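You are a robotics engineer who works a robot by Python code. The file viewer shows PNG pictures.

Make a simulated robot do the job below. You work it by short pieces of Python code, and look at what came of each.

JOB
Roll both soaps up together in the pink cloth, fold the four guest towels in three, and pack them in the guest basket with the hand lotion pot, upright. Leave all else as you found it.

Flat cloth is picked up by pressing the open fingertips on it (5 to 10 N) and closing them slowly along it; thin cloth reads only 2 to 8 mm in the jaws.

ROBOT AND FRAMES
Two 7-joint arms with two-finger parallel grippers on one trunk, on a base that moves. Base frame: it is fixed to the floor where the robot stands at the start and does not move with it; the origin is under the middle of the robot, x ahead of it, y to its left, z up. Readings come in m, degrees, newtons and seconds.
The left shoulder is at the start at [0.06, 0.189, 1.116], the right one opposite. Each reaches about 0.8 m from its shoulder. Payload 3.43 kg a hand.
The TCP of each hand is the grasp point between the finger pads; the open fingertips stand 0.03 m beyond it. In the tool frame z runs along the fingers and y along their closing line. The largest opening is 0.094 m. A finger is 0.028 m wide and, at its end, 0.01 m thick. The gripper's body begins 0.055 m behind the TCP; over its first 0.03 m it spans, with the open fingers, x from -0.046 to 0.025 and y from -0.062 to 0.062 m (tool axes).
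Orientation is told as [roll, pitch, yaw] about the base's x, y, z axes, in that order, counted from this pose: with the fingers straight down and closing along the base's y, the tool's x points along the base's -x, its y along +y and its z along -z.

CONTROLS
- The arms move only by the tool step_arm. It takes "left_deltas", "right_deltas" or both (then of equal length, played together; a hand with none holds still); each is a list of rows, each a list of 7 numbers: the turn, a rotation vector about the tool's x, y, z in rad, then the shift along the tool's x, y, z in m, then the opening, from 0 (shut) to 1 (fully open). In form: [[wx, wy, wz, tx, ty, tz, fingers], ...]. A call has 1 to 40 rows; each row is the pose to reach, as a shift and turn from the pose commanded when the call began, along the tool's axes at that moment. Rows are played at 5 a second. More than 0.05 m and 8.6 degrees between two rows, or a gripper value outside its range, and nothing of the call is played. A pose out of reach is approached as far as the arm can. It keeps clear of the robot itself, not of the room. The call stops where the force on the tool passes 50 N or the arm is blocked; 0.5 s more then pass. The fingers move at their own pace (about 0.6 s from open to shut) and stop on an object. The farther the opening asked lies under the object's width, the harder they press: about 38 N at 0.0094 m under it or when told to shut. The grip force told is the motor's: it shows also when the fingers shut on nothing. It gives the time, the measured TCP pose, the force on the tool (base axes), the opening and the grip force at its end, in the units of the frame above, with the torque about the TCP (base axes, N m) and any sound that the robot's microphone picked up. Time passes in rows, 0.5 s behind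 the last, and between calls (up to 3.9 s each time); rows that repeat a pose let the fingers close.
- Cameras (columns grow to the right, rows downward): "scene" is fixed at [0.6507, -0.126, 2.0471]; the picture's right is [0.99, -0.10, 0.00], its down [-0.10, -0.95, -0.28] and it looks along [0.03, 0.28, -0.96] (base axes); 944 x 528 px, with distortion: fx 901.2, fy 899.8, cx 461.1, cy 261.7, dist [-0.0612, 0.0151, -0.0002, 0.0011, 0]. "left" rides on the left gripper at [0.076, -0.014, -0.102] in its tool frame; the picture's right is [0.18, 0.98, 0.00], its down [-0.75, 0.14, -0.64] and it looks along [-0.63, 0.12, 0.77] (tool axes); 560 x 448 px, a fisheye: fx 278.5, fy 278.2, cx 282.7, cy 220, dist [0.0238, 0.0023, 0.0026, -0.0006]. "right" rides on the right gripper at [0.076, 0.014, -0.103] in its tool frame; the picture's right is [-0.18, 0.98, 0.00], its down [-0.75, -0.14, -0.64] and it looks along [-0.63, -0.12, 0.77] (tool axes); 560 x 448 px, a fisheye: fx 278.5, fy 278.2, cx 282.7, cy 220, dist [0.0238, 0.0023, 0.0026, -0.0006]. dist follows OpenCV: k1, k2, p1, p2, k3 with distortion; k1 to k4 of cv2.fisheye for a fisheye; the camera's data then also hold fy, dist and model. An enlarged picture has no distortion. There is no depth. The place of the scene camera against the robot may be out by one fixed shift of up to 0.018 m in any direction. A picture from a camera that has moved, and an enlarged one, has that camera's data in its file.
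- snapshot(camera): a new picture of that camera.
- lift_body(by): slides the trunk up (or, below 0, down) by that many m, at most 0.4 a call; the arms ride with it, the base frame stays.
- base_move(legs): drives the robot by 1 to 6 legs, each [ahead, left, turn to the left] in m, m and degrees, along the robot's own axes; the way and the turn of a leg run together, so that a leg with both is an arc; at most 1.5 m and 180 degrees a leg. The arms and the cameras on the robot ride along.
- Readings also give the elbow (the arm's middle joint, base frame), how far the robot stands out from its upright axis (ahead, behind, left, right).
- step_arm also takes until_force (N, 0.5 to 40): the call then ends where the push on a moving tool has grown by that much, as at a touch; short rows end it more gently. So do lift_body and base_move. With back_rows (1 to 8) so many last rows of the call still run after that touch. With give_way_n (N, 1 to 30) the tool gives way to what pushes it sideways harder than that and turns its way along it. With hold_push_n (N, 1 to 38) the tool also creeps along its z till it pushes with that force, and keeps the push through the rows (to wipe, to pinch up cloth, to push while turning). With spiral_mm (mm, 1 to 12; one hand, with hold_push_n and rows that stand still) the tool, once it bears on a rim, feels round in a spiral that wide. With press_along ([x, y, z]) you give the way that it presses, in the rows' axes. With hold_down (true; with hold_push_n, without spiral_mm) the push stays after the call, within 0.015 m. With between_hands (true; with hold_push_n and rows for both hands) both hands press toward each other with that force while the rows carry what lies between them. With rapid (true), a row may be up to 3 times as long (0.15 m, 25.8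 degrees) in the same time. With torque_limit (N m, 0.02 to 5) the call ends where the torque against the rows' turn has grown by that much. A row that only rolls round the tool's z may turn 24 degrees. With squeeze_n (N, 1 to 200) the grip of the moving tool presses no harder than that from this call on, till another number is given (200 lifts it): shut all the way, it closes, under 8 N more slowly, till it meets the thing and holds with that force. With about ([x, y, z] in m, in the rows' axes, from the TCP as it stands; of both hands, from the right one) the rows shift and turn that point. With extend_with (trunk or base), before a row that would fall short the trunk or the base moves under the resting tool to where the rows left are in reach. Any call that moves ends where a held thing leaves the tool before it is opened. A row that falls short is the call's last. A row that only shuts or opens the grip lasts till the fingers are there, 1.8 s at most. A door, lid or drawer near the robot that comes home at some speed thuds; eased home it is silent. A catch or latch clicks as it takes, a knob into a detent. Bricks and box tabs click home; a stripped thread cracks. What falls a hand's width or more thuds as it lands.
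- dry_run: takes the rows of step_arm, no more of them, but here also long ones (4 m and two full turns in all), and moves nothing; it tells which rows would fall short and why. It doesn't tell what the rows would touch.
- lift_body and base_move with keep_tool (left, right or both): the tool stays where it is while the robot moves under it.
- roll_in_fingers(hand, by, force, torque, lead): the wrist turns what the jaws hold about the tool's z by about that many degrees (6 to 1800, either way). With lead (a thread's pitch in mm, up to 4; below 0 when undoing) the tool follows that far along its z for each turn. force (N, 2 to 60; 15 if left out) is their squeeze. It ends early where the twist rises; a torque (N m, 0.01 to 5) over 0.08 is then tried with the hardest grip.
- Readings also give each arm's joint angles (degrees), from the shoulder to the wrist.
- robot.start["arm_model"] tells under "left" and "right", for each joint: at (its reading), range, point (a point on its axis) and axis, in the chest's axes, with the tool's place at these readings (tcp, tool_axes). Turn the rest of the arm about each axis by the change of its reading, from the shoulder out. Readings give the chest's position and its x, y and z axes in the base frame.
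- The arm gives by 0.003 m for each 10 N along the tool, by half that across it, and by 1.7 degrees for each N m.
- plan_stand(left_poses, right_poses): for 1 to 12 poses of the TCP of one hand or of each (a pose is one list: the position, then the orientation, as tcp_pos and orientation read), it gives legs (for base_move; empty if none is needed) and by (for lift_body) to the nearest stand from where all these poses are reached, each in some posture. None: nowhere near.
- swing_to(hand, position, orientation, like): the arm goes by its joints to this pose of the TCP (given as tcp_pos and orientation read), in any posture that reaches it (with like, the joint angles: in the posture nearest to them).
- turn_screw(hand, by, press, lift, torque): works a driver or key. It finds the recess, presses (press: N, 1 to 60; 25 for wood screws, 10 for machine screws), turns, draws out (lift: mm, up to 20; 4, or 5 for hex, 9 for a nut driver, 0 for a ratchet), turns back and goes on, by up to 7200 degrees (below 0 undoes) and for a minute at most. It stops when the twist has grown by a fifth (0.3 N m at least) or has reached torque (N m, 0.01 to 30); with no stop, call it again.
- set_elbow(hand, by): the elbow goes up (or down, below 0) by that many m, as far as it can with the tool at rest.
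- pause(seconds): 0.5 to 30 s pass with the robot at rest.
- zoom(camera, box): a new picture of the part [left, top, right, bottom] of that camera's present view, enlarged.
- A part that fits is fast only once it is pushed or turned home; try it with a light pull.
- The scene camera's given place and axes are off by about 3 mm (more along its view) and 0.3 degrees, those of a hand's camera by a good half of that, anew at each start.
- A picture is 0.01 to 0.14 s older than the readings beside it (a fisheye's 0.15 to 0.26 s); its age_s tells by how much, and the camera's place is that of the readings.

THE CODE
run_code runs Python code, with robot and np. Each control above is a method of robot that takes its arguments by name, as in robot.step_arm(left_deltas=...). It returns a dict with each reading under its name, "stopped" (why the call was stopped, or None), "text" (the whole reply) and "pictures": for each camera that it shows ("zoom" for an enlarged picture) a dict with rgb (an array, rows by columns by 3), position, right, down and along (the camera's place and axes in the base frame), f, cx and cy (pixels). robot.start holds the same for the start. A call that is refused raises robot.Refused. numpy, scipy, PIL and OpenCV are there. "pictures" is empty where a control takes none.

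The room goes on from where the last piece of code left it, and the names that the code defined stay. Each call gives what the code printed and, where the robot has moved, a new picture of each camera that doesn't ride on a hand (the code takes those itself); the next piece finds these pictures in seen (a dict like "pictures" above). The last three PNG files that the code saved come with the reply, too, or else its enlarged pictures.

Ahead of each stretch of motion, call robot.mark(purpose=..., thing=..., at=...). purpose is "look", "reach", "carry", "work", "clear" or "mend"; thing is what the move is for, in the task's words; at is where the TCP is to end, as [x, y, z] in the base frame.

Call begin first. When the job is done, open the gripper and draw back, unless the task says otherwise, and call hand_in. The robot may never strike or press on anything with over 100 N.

Request:
begin()

```text
The code runs in /workdir/runs/start0.
t: 0.0
left_tcp_pos: [0.5113, 0.2832, 1.0081]
left_orientation: [0.4, -0.2, -0.2]
left_ft_force: [0.0, 0.0, 0.0]
left_torque: [0.0, 0.0, 0.0]
left_gripper_width: 0.0939
left_finger_force: 0.1
left_joint angles: [11.6, 35.2, 4.3, 86.7, -0.4, 53.4, -11.6]
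left_elbow: [0.275, 0.2329, 1.3459]
right_tcp_pos: [0.3392, -0.0841, 1.003]
right_orientation: [-0.3, 0.5, 0.0]
right_ft_force: [0.0, 0.0, 0.0]
right_torque: [0.0, 0.0, 0.0]
right_gripper_width: 0.0939
right_finger_force: 0.1
right_joint angles: [-20.7, 4.7, 19.3, 119.5, -0.2, 37.0, 20.8]
right_elbow: [0.1619, -0.1499, 1.4049]
trunk travel left (down, up): [-0.688, 0.302]
robot x, y, heading: [0.0018, 0.0021, -0.4]
stands out: [0.56, 0.23, 0.34, 0.27]
chest position: [0.0017, 0.0007, 1.116]
chest axes: [[1.0, 0.0, -0.0015], [0.0, 1.0, -0.0005], [0.0015, 0.0005, 1.0]]
at 0 s; pictures: scene
```

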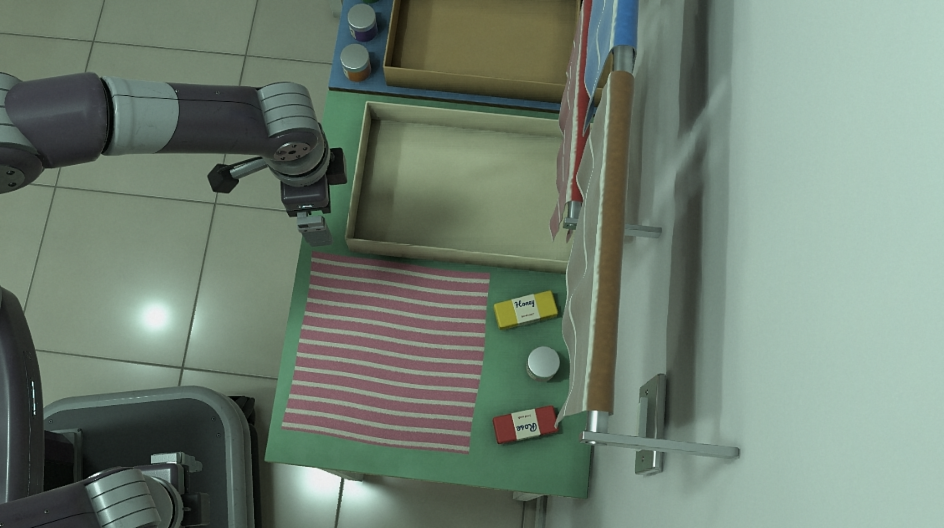

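```python
from PIL import Image
import json
print(robot.start.keys())
print({k:v for k,v in robot.start.items() if k not in('pictures','text')})
def save(p,name,scale=1):
    im=Image.fromarray(p['rgb'])
    if scale!=1: im=im.resize((int(im.width*scale),int(im.height*scale)),Image.LANCZOS)
    im.save(name)
pl=robot.snapshot(camera='left')['pictures']['left']
pr=robot.snapshot(camera='right')['pictures']['right']
ps=robot.snapshot(camera='scene')['pictures']['scene']
for p in (pl,pr,ps): print({k:v for k,v in p.items() if k!='rgb'})
save(pl,'l.png',2);save(pr,'r.png',2);save(ps,'s.png',2)
```

```text
dict_keys(['stopped', 'text', 't', 'left_tcp_pos', 'left_orientation', 'left_ft_force', 'left_torque', 'left_gripper_width', 'left_finger_force', 'left_joint angles', 'left_elbow', 'right_tcp_pos', 'right_orientation', 'right_ft_force', 'right_torque', 'right_gripper_width', 'right_finger_force', 'right_joint angles', 'right_elbow', 'trunk travel left (down, up)', 'robot x, y, heading', 'stands out', 'chest position', 'chest axes', 'pictures', 'arm_model'])
{'stopped': None, 't': 0.0, 'left_tcp_pos': [0.5113, 0.2832, 1.0081], 'left_orientation': [0.4, -0.2, -0.2], 'left_ft_force': [0.0, 0.0, 0.0], 'left_torque': [0.0, 0.0, 0.0], 'left_gripper_width': 0.0939, 'left_finger_force': 0.1, 'left_joint angles': [11.6, 35.2, 4.3, 86.7, -0.4, 53.4, -11.6], 'left_elbow': [0.275, 0.2329, 1.3459], 'right_tcp_pos': [0.3392, -0.0841, 1.003], 'right_orientation': [-0.3, 0.5, 0.0], 'right_ft_force': [0.0, 0.0, 0.0], 'right_torque': [0.0, 0.0, 0.0], 'right_gripper_width': 0.0939, 'right_finger_force': 0.1, 'right_joint angles': [-20.7, 4.7, 19.3, 119.5, -0.2, 37.0, 20.8], 'right_elbow': [0.1619, -0.1499, 1.4049], 'trunk travel left (down, up)': [-0.688, 0.302], 'robot x, y, heading': [0.0018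, 0.0021, -0.4], 'stands out': [0.56, 0.23, 0.34, 0.27], 'chest position': [0.0017, 0.0007, 1.116], 'chest axes': [[1.0, 0.0, -0.0015], [0.0, 1.0, -0.0005], [0.0015, 0.0005, 1.0]], 'arm_model': {'left': {'at': [11.64, 35.22, 4.32, 86.67, -0.39, 53.42, -11.6], 'range': [[-129.0, 129.0], [-18.0, 155.0], [-26.0, 95.0], [2.0, 147.0], [-164.0, 164.0], [-115.0, 55.0], [-172.0, 172.0]], 'point': [[0.0584, 0.1883, -0.0994], [0.0583, 0.1882, 0.0006], [0.1477, 0.2066, 0.1304], [0.2728, 0.2323, 0.231], [0.3613, 0.2506, 0.208], [0.5068, 0.2806, 0.0996], [0.5073, 0.2811, 0.0296]], 'axis': [[-0.0015, -0.0005, 1.0], [-0.2017, 0.9794, 0.0002], [-0.2017, 0.9794, 0.0002], [-0.2017, 0.9794, 0.0002], [-0.7912, -0.1631, 0.5894], [-0.1978, 0.9802, 0.0057], [-0.0069, -0.0072, 1.0]], 'slides': [False, False, False, False, False, False, False], 'tcp': [0.5082, 0.2821, -0.1054], 'tool_axes': [[-1.0, 0.0034, -0.0068], [0.0033, 1.0, 0.0073], [0.0069, 0.0072, -1.0]]}, 'right': {'at': [-20.68, 4.75, 19.28, 119.46, -0.15, 36.98, 20.83], 'range': [[-129.0, 129.0], [-18.0, 155.0], [-26.0, 95.0], [2.0, 147.0], [-164.0, 164.0], [-115.0, 55.0], [-172.0, 172.0]], 'point': [[0.0584, -0.1894, -0.0996], [0.0583, -0.1894, 0.0004], [0.0703, -0.1849, 0.1586], [0.1602, -0.1509, 0.2897], [0.2346, -0.1229, 0.2409], [0.3372, -0.0842, 0.0932], [0.3368, -0.0844, 0.0232]], 'axis': [[0.0015, 0.0005, -1.0], [-0.3531, 0.9356, 0.0], [-0.3531, 0.9356, 0.0], [-0.3531, 0.9356, 0.0], [0.5579, 0.2105, -0.8028], [-0.3551, 0.9348, -0.0016], [-0.0055, -0.0038, -1.0]], 'slides': [False, False, False, False, False, False, False], 'tcp': [0.336, -0.085, -0.1118], 'tool_axes': [[-1.0, 0.0005, 0.0055], [0.0005, 1.0, -0.0039], [-0.0055, -0.0038, -1.0]]}}}
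{'position': array([0.4341, 0.2681, 1.1099]), 'right': array([-0.1815,  0.9834,  0.0052]), 'down': array([0.7508, 0.1351, 0.6465]), 'along': array([ 0.6351,  0.1212, -0.7629]), 'f': 278.5, 'cx': 282.7, 'cy': 220.0, 'fy': 278.2, 'dist': array([ 0.0238,  0.0023,  0.0026, -0.0006]), 'model': 'fisheye', 'age_s': 0.18}
{'position': array([ 0.2637, -0.0692,  1.1066]), 'right': array([ 0.1841,  0.9829, -0.0061]), 'down': array([ 0.7582, -0.1381,  0.6372]), 'along': array([ 0.6254, -0.122 , -0.7707]), 'f': 278.5, 'cx': 282.7, 'cy': 220.0, 'fy': 278.2, 'dist': array([ 0.0238,  0.0023,  0.0026, -0.0006]), 'model': 'fisheye', 'age_s': 0.239}
{'position': array([ 0.6507, -0.126 ,  2.0471]), 'right': array([ 0.9949, -0.101 ,  0.    ]), 'down': array([-0.0969, -0.9544, -0.2825]), 'along': array([ 0.0285,  0.2811, -0.9593]), 'f': 901.2, 'cx': 461.1, 'cy': 261.7, 'fy': 899.8, 'dist': array([-0.0612,  0.0151, -0.0002,  0.0011,  0.    ]), 'model': 'radial', 'age_s': 0.036}
at 0 s; pictures: l.png, r.png, s.png
```

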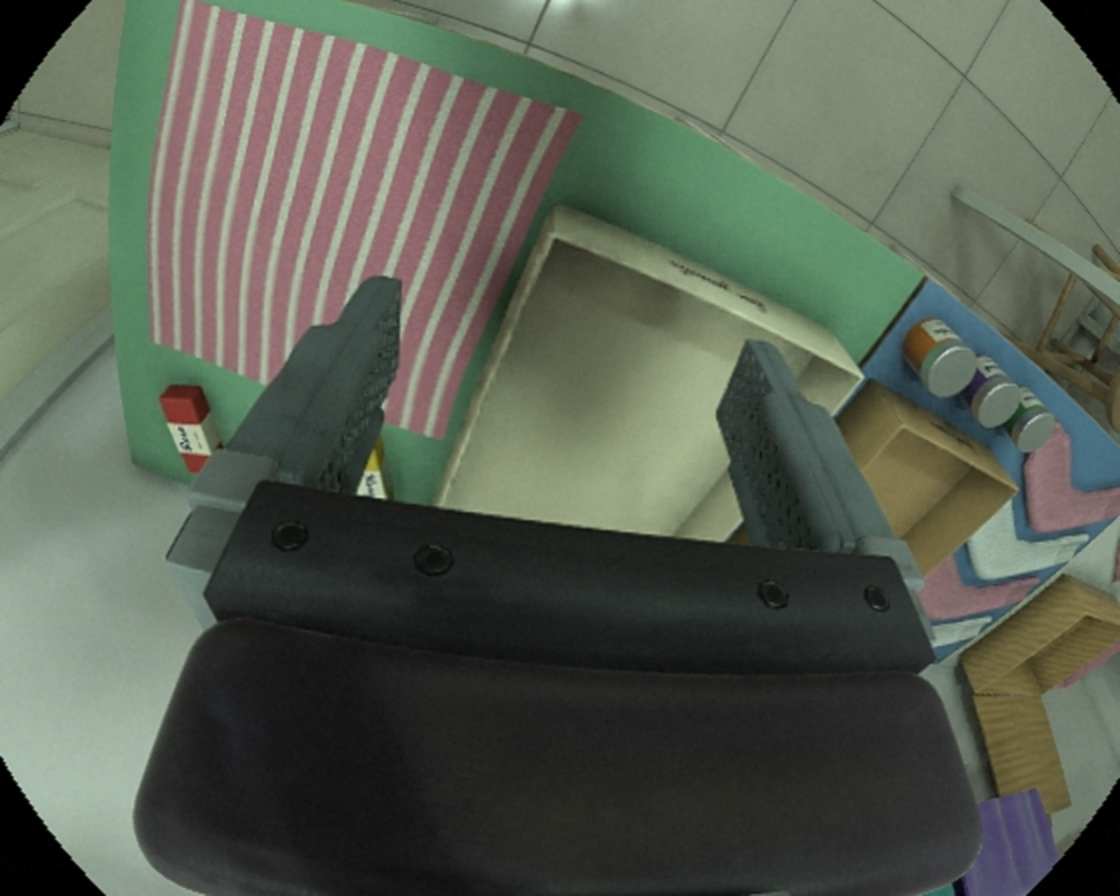

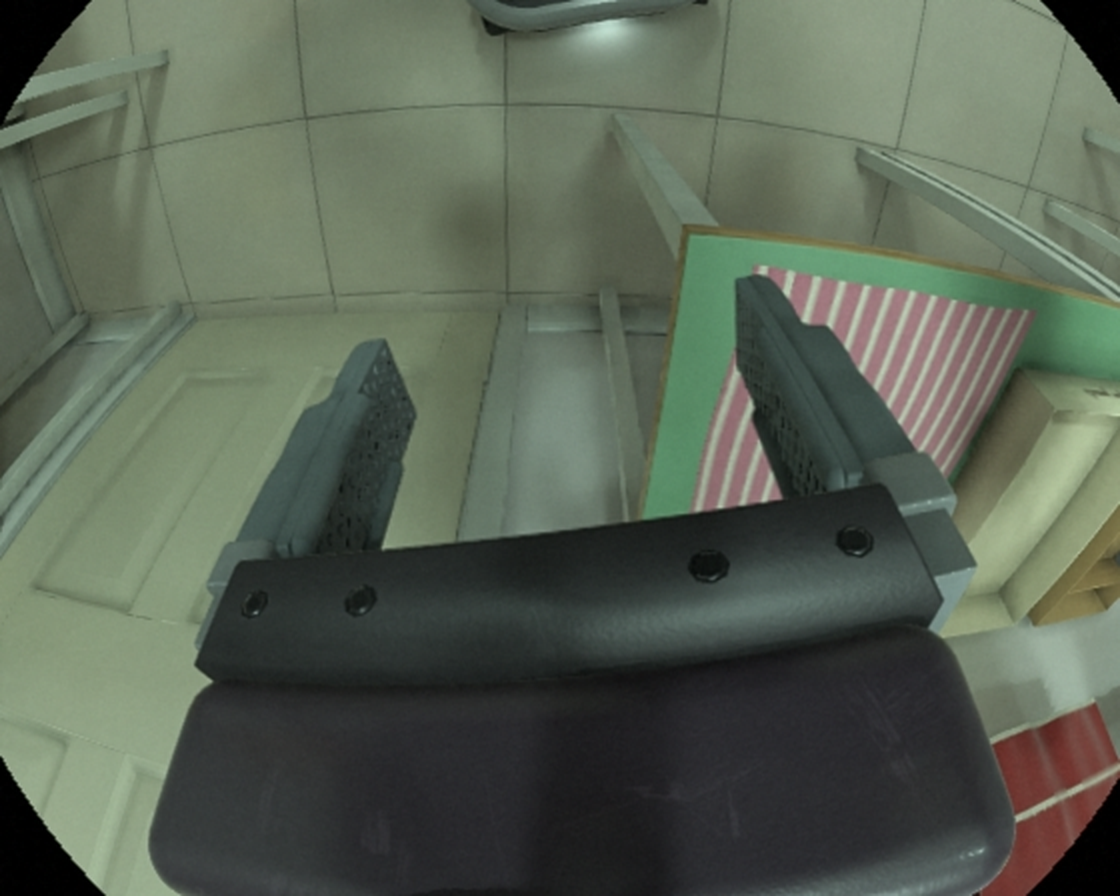

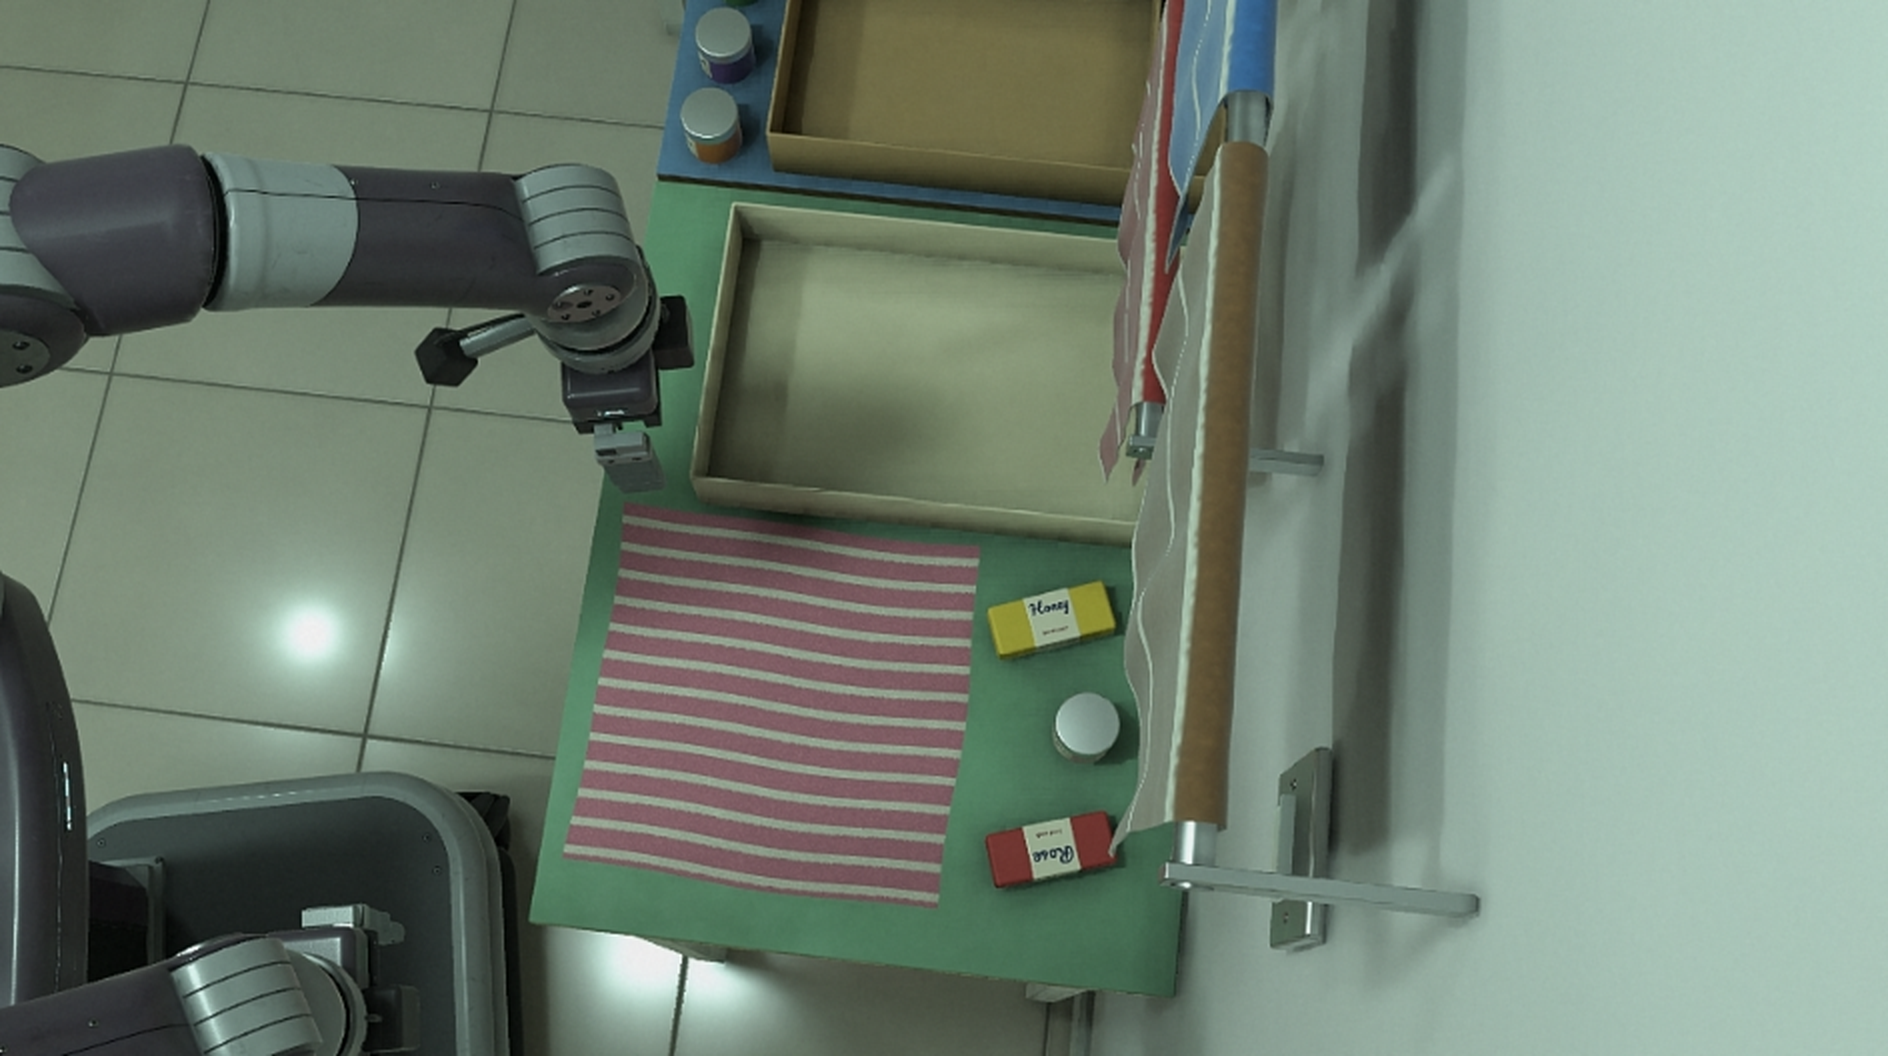

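```python
z=robot.zoom(camera='left',box=[400,120,560,340]);p=z['pictures']['zoom'];print(p['rgb'].shape,{k:v for k,v in p.items() if k!='rgb'});
Image.fromarray(p['rgb']).rotate(180).save('z1.png')
z=robot.zoom(camera='left',box=[300,100,420,190]);p=z['pictures']['zoom'];Image.fromarray(p['rgb']).rotate(180).save('z2.png')
z=robot.zoom(camera='left',box=[430,140,540,240]);p=z['pictures']['zoom'];Image.fromarray(p['rgb']).rotate(180).save('z3.png')
```

```text
(560, 560, 3) {'position': array([0.4341, 0.2681, 1.1099]), 'right': array([-0.1815,  0.9834,  0.0052]), 'down': array([0.7508, 0.1351, 0.6465]), 'along': array([ 0.6351,  0.1212, -0.7629]), 'f': 445.1, 'cx': -177.0, 'cy': 250.2, 'age_s': 0.18}
at 0 s; pictures: z1.png, z2.png, z3.png
```

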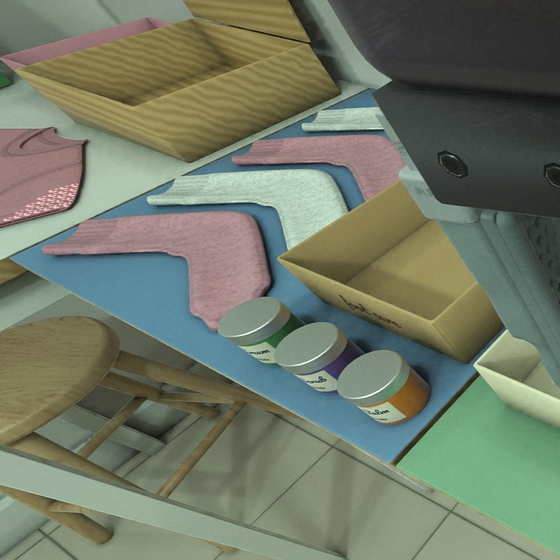

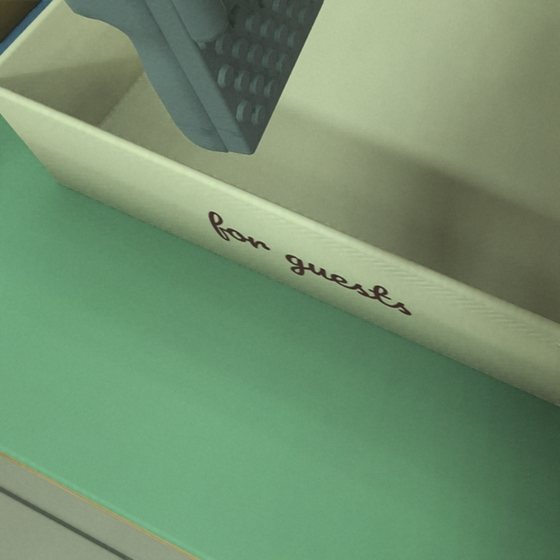

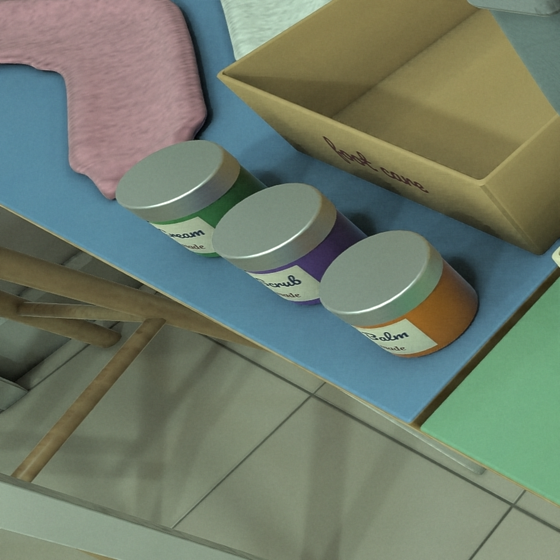

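```python
z=robot.zoom(camera='scene',box=[480,0,760,280]);p=z['pictures']['zoom'];print(p['rgb'].shape);save(p,'z1.png',1.3)
z=robot.zoom(camera='scene',box=[480,220,760,500]);p=z['pictures']['zoom'];save(p,'z2.png',1.3)
z=robot.zoom(camera='scene',box=[480,280,600,460]);p=z['pictures']['zoom'];save(p,'z3.png',1.3)
```

```text
(523, 944, 3)
at 0 s; pictures: z1.png, z2.png, z3.png
```

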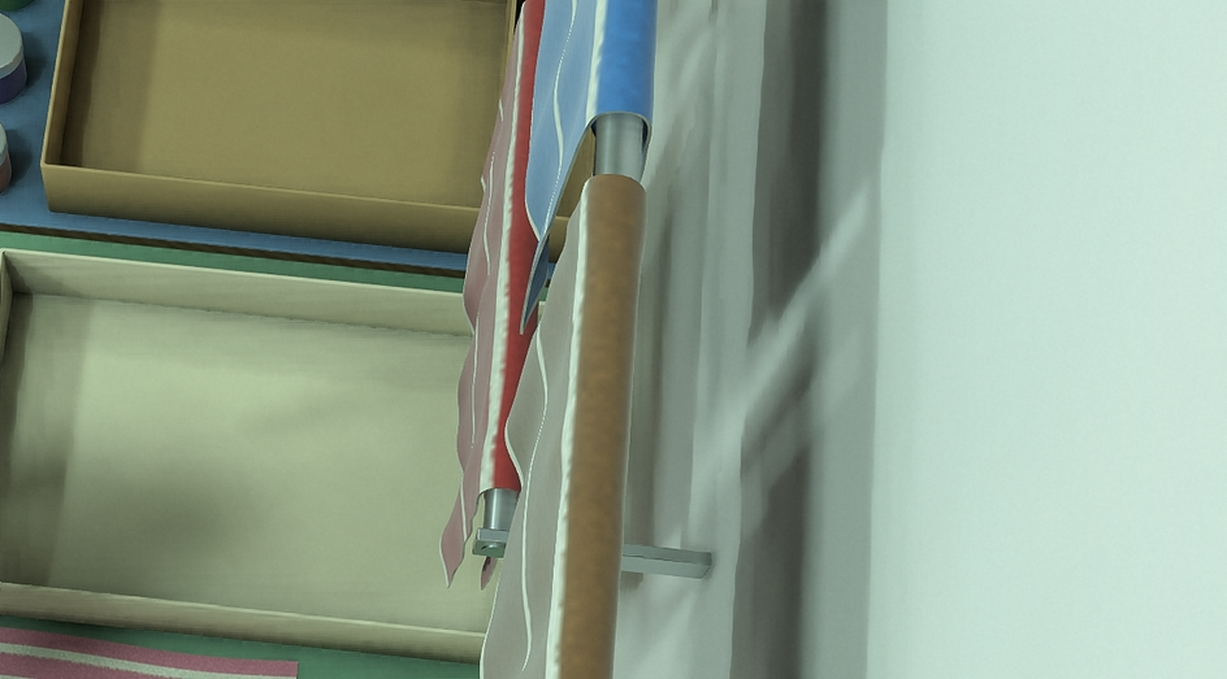

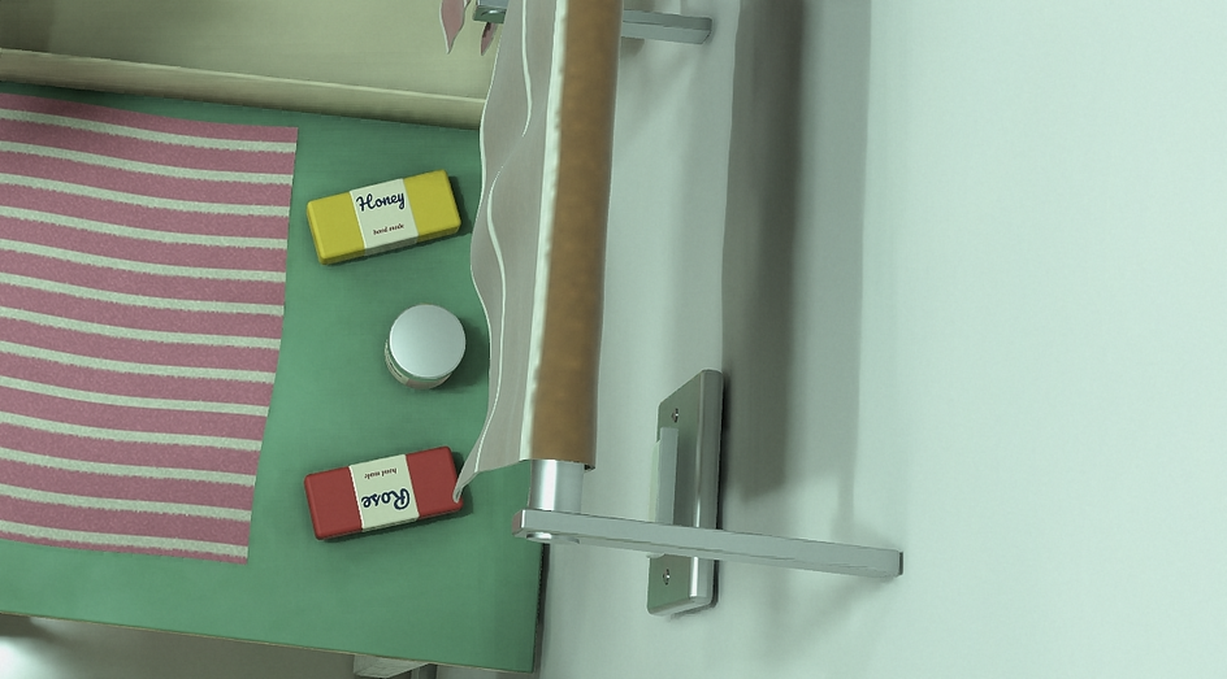

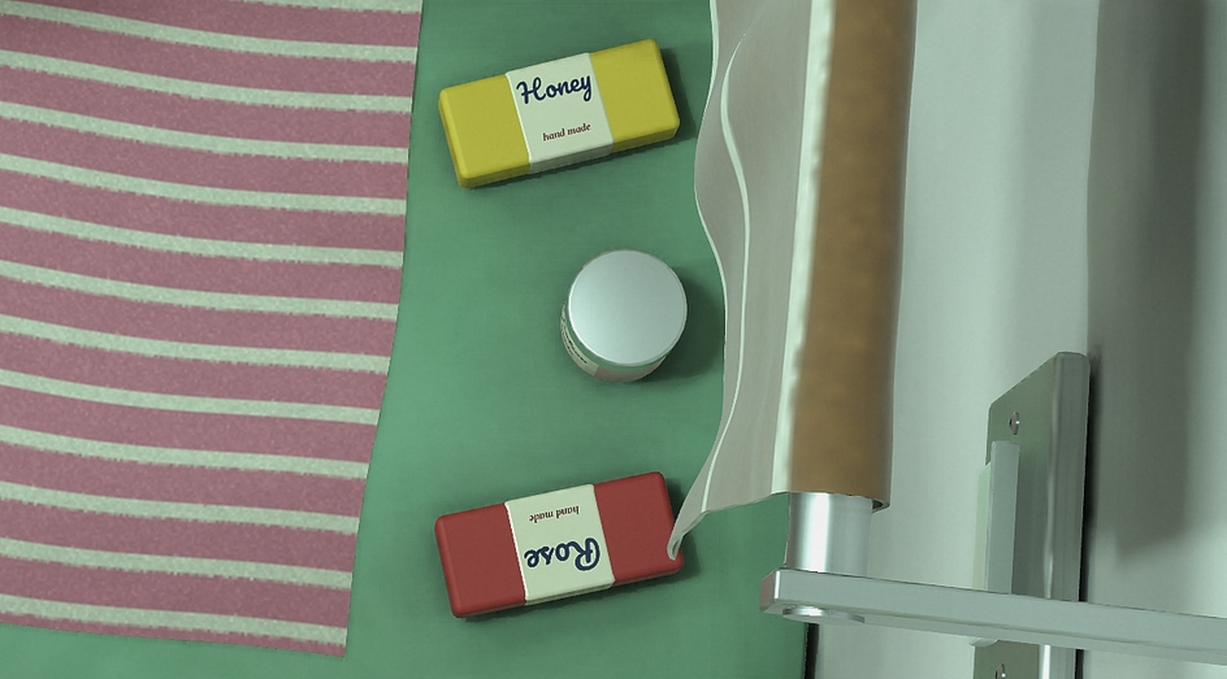

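```python
import cv2
from scipy.spatial.transform import Rotation as Rot
from scipy.optimize import least_squares
np.set_printoptions(precision=4,suppress=True,linewidth=150)
def Kd(p):
    K=np.array([[p['f'],0,p['cx']],[0,p.get('fy',p['f']),p['cy']],[0,0,1.]])
    return K,np.array(p.get('dist',[0,0,0,0,0]),float),p.get('model','radial')
def Rc(p): return np.array([p['right'],p['down'],p['along']],float)
def ray(p,u,v):
    K,d,m=Kd(p)
    if m=='fisheye':
        x=(u-K[0,2])/K[0,0];y=(v-K[1,2])/K[1,1];td=np.hypot(x,y);t=td
        for i in range(20): t=td/(1+d[0]*t**2+d[1]*t**4+d[2]*t**6+d[3]*t**8)
        c=np.array([x/max(td,1e-9)*np.sin(t),y/max(td,1e-9)*np.sin(t),np.cos(t)])
    else:
        q=cv2.undistortPoints(np.array([[[u,v]]],float),K,d).ravel();c=np.array([q[0],q[1],1])
    w=Rc(p).T@c
    return np.array(p['position'],float),w/np.linalg.norm(w)
def proj(p,X):
    X=np.atleast_2d(np.array(X,float));K,d,m=Kd(p)
    c=(X-np.array(p['position']))@Rc(p).T
    if m=='fisheye':
        r=np.hypot(c[:,0],c[:,1]);t=np.arctan2(r,c[:,2]);td=t*(1+d[0]*t**2+d[1]*t**4+d[2]*t**6+d[3]*t**8)
        uv=np.stack([K[0,0]*td*c[:,0]/np.maximum(r,1e-9)+K[0,2],K[1,1]*td*c[:,1]/np.maximum(r,1e-9)+K[1,2]],1)
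    else:
        uv=cv2.projectPoints(c,np.zeros(3),np.zeros(3),K,d)[0].reshape(-1,2)
    return uv
def onz(p,u,v,z):
    o,w=ray(p,u,v);return o+w*(z-o[2])/w[2]
def onx(p,u,v,x):
    o,w=ray(p,u,v);return o+w*(x-o[0])/w[0]
def tri(*obs):
    A=np.zeros((3,3));b=np.zeros(3);rs=[]
    for p,u,v in obs:
        o,w=ray(p,u,v);M=np.eye(3)-np.outer(w,w);A+=M;b+=M@o;rs.append((o,M))
    X=np.linalg.solve(A,b)
    return X,[round(float(np.linalg.norm(M@(X-o))),4) for o,M in rs]
pl0,pr0,ps0=pl,pr,ps
def h(p,u,v): return (p,(u+.5)/2-.5,(v+.5)/2-.5)
print('cloth near-left',tri(h(pl,581,117),h(pr,1036,313),h(ps,625,504)),tri(h(pl,581,117),h(pr,1036,313)))
print('cloth near-right',tri(h(pr,754,268),h(ps,564,856)))
print('cloth far-right',tri(h(pl,154,343),h(ps,938,907)))
print('cloth far-left',tri(h(pl,444,439),h(ps,980,547)))
print('table near-right',tri(h(pr,689,234),h(ps,529,920)))
print('table near-left',tri(h(pl,920,278),h(ps,657,182)))
print('table far-right',tri(h(pl,133,462),h(ps,1174,996)))
print('basket near-right top',tri(h(pl,549,233),h(ps,690,478),h(pr,1055,415)))
print('basket near-left top',tri(h(pl,863,376),h(ps,732,202)))
```

```text
cloth near-left (array([0.4726, 0.2857, 0.7694]), [0.0022, 0.0012, 0.0025]) (array([0.4746, 0.2866, 0.7667]), [0.0005, 0.0005])
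cloth near-right (array([0.4135, 0.0284, 0.7708]), [0.0024, 0.0024])
cloth far-right (array([ 0.6716, -0.0299,  0.7718]), [0.0008, 0.0008])
cloth far-left (array([0.7286, 0.2252, 0.7748]), [0.0002, 0.0002])
table near-right (array([ 0.3859, -0.0131,  0.768 ]), [0.0021, 0.0021])
table near-left (array([0.5121, 0.5381, 0.7862]), [0.0017, 0.0017])
table far-right (array([ 0.8253, -0.1082,  0.7701]), [0.0016, 0.0016])
basket near-right top (array([0.5282, 0.278 , 0.834 ]), [0.0005, 0.0025, 0.0024])
basket near-left top (array([0.5719, 0.4874, 0.8408]), [0.0012, 0.0012])
at 0 s; pictures: none, as the robot has not moved
```

```python
from PIL import ImageDraw
ZT=0.770
def S(u,v,z=None): return onz(ps0,(u+.5)/2-.5,(v+.5)/2-.5,ZT if z is None else z)
a=S(529,920);b=S(1174,996);c=S(657,182);print(a,b,c)
print(np.degrees(np.arctan2(*(b-a)[[1,0]])),np.degrees(np.arctan2(*(c-a)[[1,0]])),np.linalg.norm(b-a),np.linalg.norm(c-a))
TH=np.radians(-12.6);O=np.array([a[0],a[1],0]);U=np.array([np.cos(TH),np.sin(TH),0]);V=np.array([-np.sin(TH),np.cos(TH),0]);Z=np.array([0,0,1.])
def W(u,v,z): return O+u*U+v*V+z*Z
def T(X): X=np.array(X)-O;return np.array([X@U,X@V,X@Z]).T
def plan(p,z,u0=-0.1,u1=0.55,v0=-0.1,v1=0.7,res=0.0007,name='plan.png',grid=0.05):
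    # picture up = +u (away), left = +v
    vs=np.arange(v1,v0,-res);us=np.arange(u1,u0,-res)
    vv,uu=np.meshgrid(vs,us)
    X=O+uu.reshape(-1,1)*U+vv.reshape(-1,1)*V+z*Z
    uv=proj(p,X).astype(np.float32)
    im=cv2.remap(p['rgb'],uv[:,0].reshape(uu.shape),uv[:,1].reshape(uu.shape),cv2.INTER_CUBIC)
    im=Image.fromarray(im);d=ImageDraw.Draw(im,'RGBA')
    for g in np.arange(np.ceil(u0/grid)*grid,u1,grid):
        y=(u1-g)/res;d.line([(0,y),(im.width,y)],fill=(255,255,0,70));d.text((2,y),'u%.2f'%g,fill=(255,255,0,255))
    for g in np.arange(np.ceil(v0/grid)*grid,v1,grid):
        x=(v1-g)/res;d.line([(x,0),(x,im.height)],fill=(255,255,0,70));d.text((x+2,2),'v%.2f'%g,fill=(255,255,0,255))
    if name: im.save(name)
    return im
plan(ps0,ZT)
for n,(u,v) in dict(nl=(625,504),nr=(564,856),fr=(938,907),fl=(980,547)).items(): print(n,T(S(u,v)))
print('basket',T([0.5282,0.278,0.834]),T([0.5719,0.4874,0.84]))
```

```text
[ 0.386  -0.0112  0.77  ] [ 0.8265 -0.1071  0.77  ] [0.5092 0.5483 0.77  ]
-12.290310494815506 77.58023495437163 0.45077899150750994 0.5728677357721068
nl [0.0174 0.3083 0.77  ]
nr [0.0169 0.0469 0.77  ]
fr [0.2823 0.0436 0.77  ]
fl [0.2827 0.3065 0.77  ]
basket [0.0757 0.3132 0.834 ] [0.0726 0.5271 0.84  ]
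at 0 s; pictures: plan.png
```

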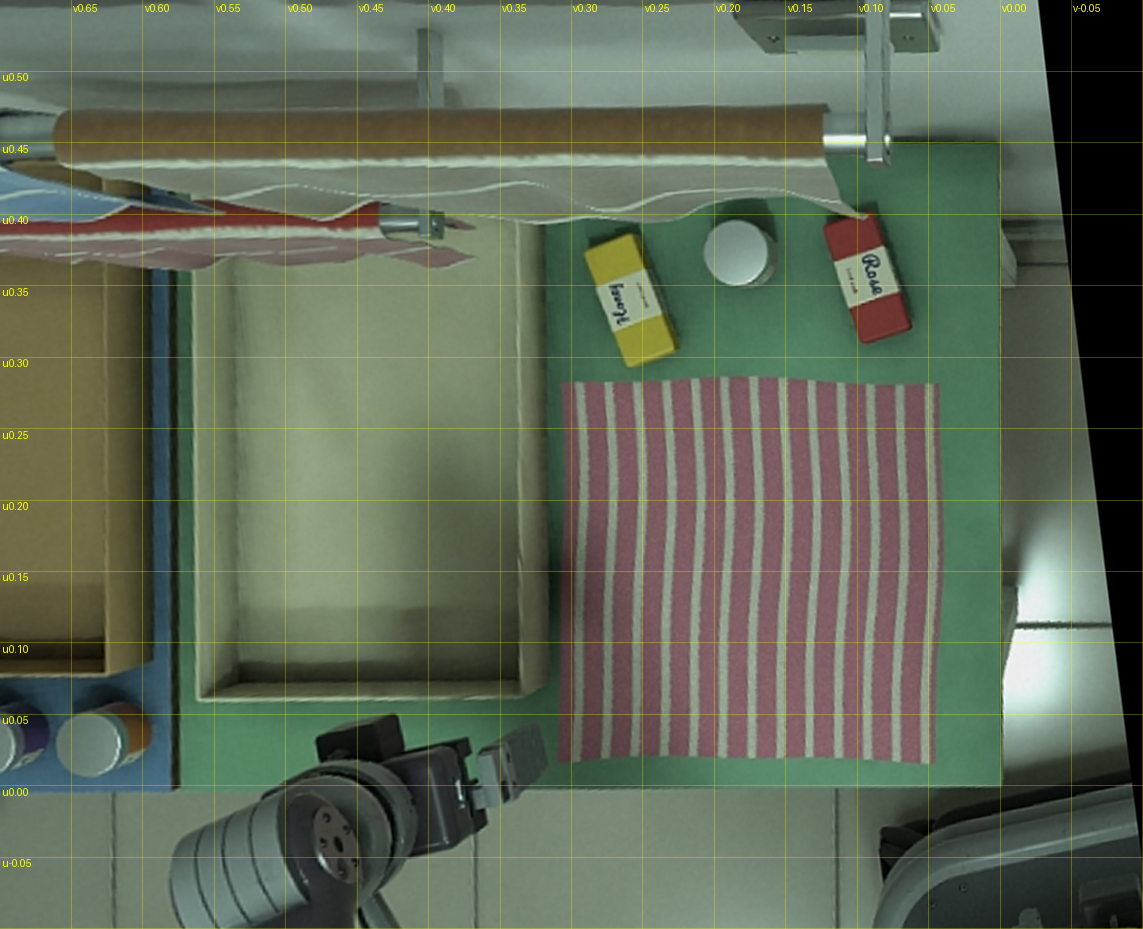

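```python
z=robot.zoom(camera='left',box=[440,300,560,448]);p=z['pictures']['zoom'];Image.fromarray(p['rgb']).rotate(180).save('z1.png')
z=robot.zoom(camera='right',box=[440,280,560,448]);p=z['pictures']['zoom'];Image.fromarray(p['rgb']).rotate(180).save('z2.png')
def onu(p,u,v,uu):
    o,w=ray(p,u,v);return o+w*(uu-(o-O)@U)/(w@U)
def Su(u,v,uu): return onu(ps0,(u+.5)/2-.5,(v+.5)/2-.5,uu)
for uu in (0.455,0.46,0.47):
    print(uu,'upper bracket wall',T(Su(1476,905,uu)),'lower',T(Su(1322,463,uu)))
print('cam',T(ps0['position']))
```

```text
0.455 upper bracket wall [0.455  0.0113 1.4594] lower [0.455  0.2636 1.1569]
0.46 upper bracket wall [0.46   0.0132 1.4423] lower [0.46   0.2728 1.131 ]
0.47 upper bracket wall [0.47   0.017  1.4081] lower [0.47   0.2914 1.0792]
cam [ 0.2834 -0.0543  2.0471]
at 0 s; pictures: z1.png, z2.png
```

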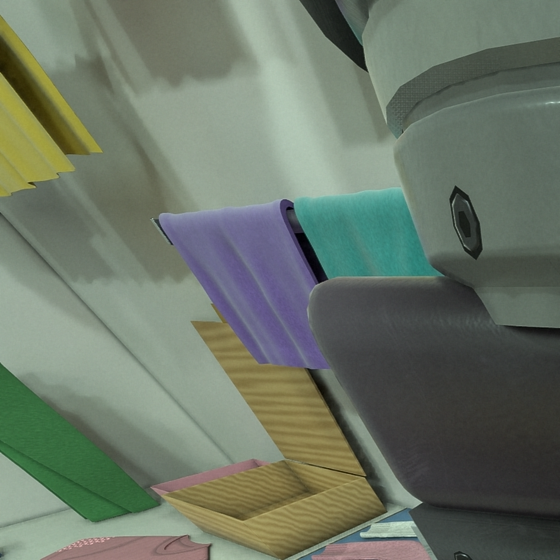

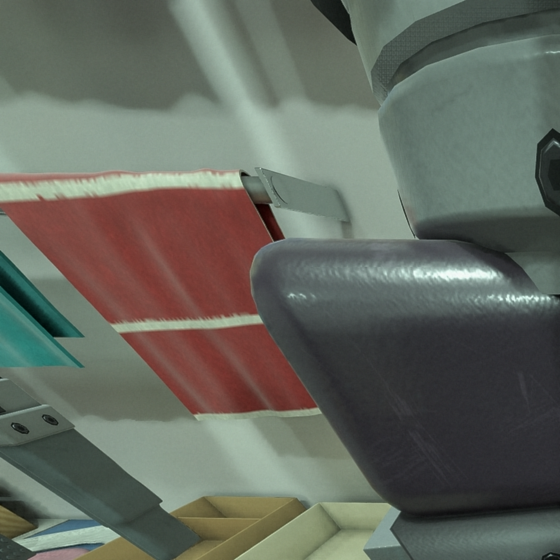

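```python
z=robot.zoom(camera='right',box=[460,330,560,448]);p=z['pictures']['zoom'];zr=p;print({k:v for k,v in p.items() if k!='rgb'});Image.fromarray(p['rgb']).rotate(180).resize((1000,1000),Image.LANCZOS).save('z1.png')
z=robot.zoom(camera='left',box=[400,380,560,448]);p=z['pictures']['zoom'];zl=p;print({k:v for k,v in p.items() if k!='rgb'});Image.fromarray(p['rgb']).rotate(180).resize((1000,1000),Image.LANCZOS).save('z2.png')
z=robot.zoom(camera='left',box=[0,330,120,448]);p=z['pictures']['zoom'];zl2=p;print({k:v for k,v in p.items() if k!='rgb'});Image.fromarray(p['rgb']).rotate(180).resize((1000,1000),Image.LANCZOS).save('z3.png')
```

```text
{'position': array([ 0.2637, -0.0692,  1.1066]), 'right': array([ 0.1841,  0.9829, -0.0061]), 'down': array([ 0.7582, -0.1381,  0.6372]), 'along': array([ 0.6254, -0.122 , -0.7707]), 'f': 336.6, 'cx': -162.0, 'cy': -162.0, 'age_s': 0.239}
{'position': array([0.4341, 0.2681, 1.1099]), 'right': array([-0.1815,  0.9834,  0.0052]), 'down': array([0.7508, 0.1351, 0.6465]), 'along': array([ 0.6351,  0.1212, -0.7629]), 'f': 340.9, 'cx': -171.2, 'cy': -171.2, 'age_s': 0.18}
{'position': array([0.4341, 0.2681, 1.1099]), 'right': array([-0.1815,  0.9834,  0.0052]), 'down': array([0.7508, 0.1351, 0.6465]), 'along': array([ 0.6351,  0.1212, -0.7629]), 'f': 334.2, 'cx': 716.5, 'cy': -156.9, 'age_s': 0.18}
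at 0 s; pictures: z1.png, z2.png, z3.png
```

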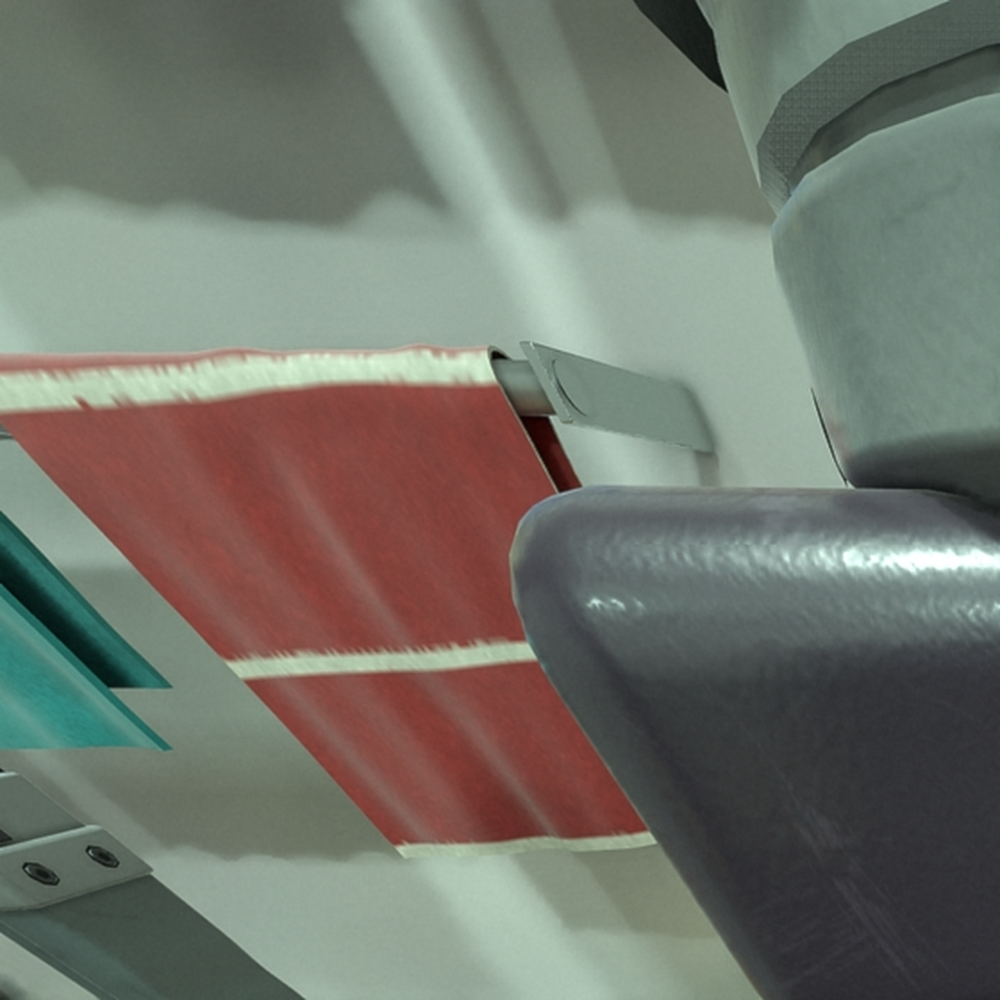

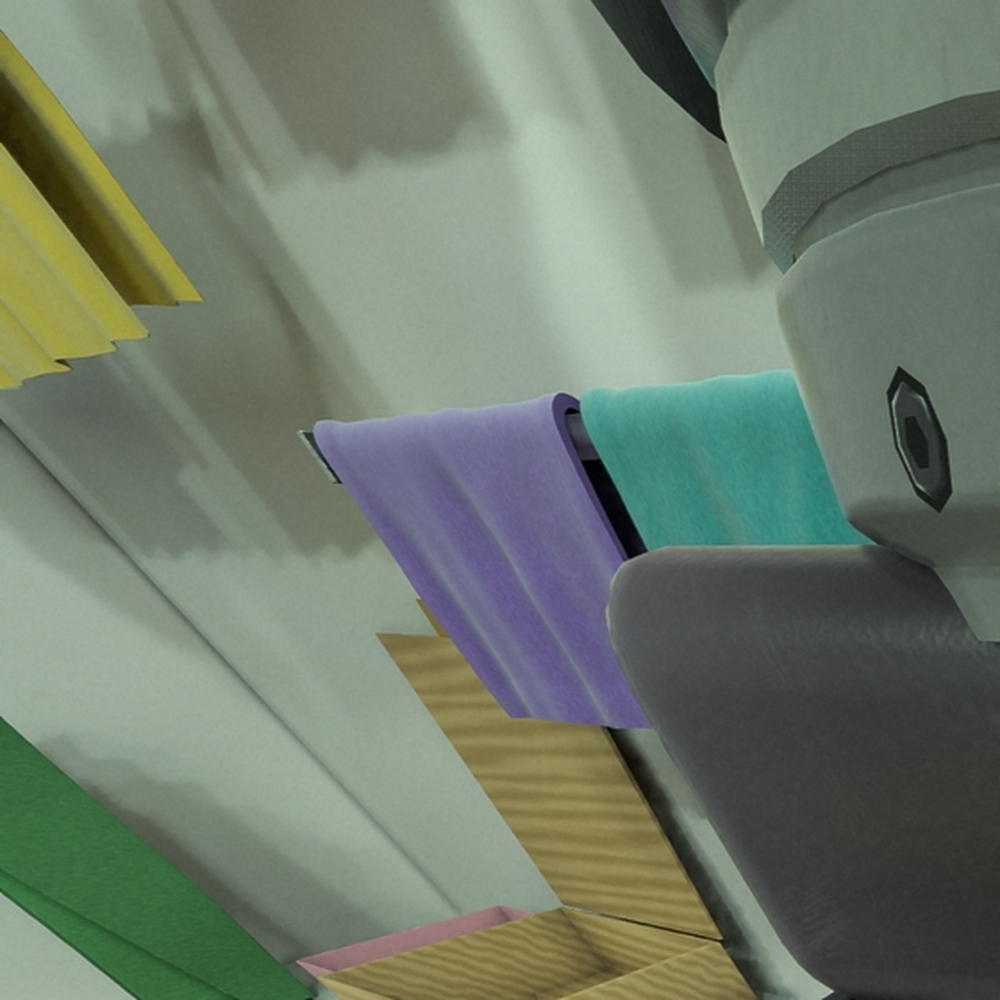

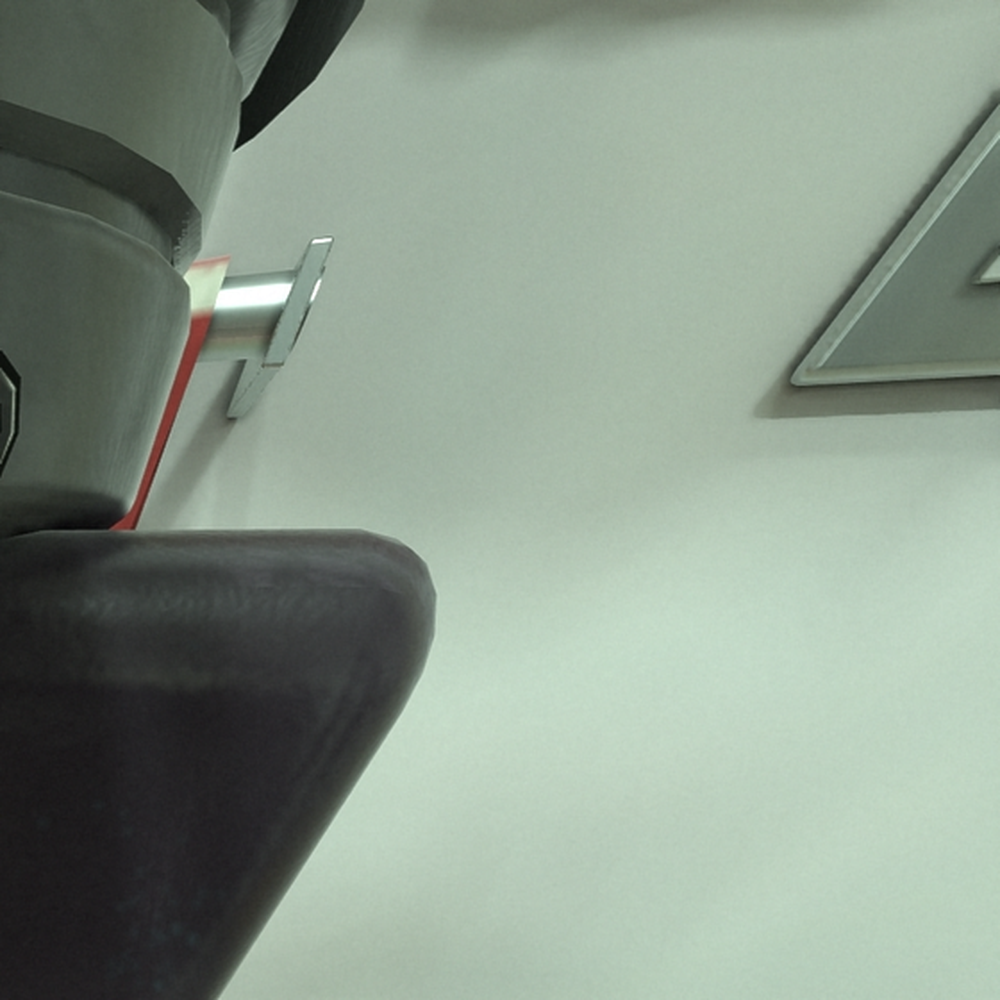

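```python
def zm(cam,box,name,size=1000,rot=180):
    z=robot.zoom(camera=cam,box=box);p=z['pictures']['zoom']
    im=Image.fromarray(p['rgb']).rotate(rot if cam!='scene' else 0);s=size/im.width
    im.resize((size,int(im.height*s)),Image.LANCZOS).save(name);return p
zm('right',[335,105,435,205],'z1.png')
zm('right',[0,0,200,300],'z2.png')
zm('left',[400,0,560,200],'z3.png')
```

```text
at 0 s; pictures: z1.png, z2.png, z3.png
```

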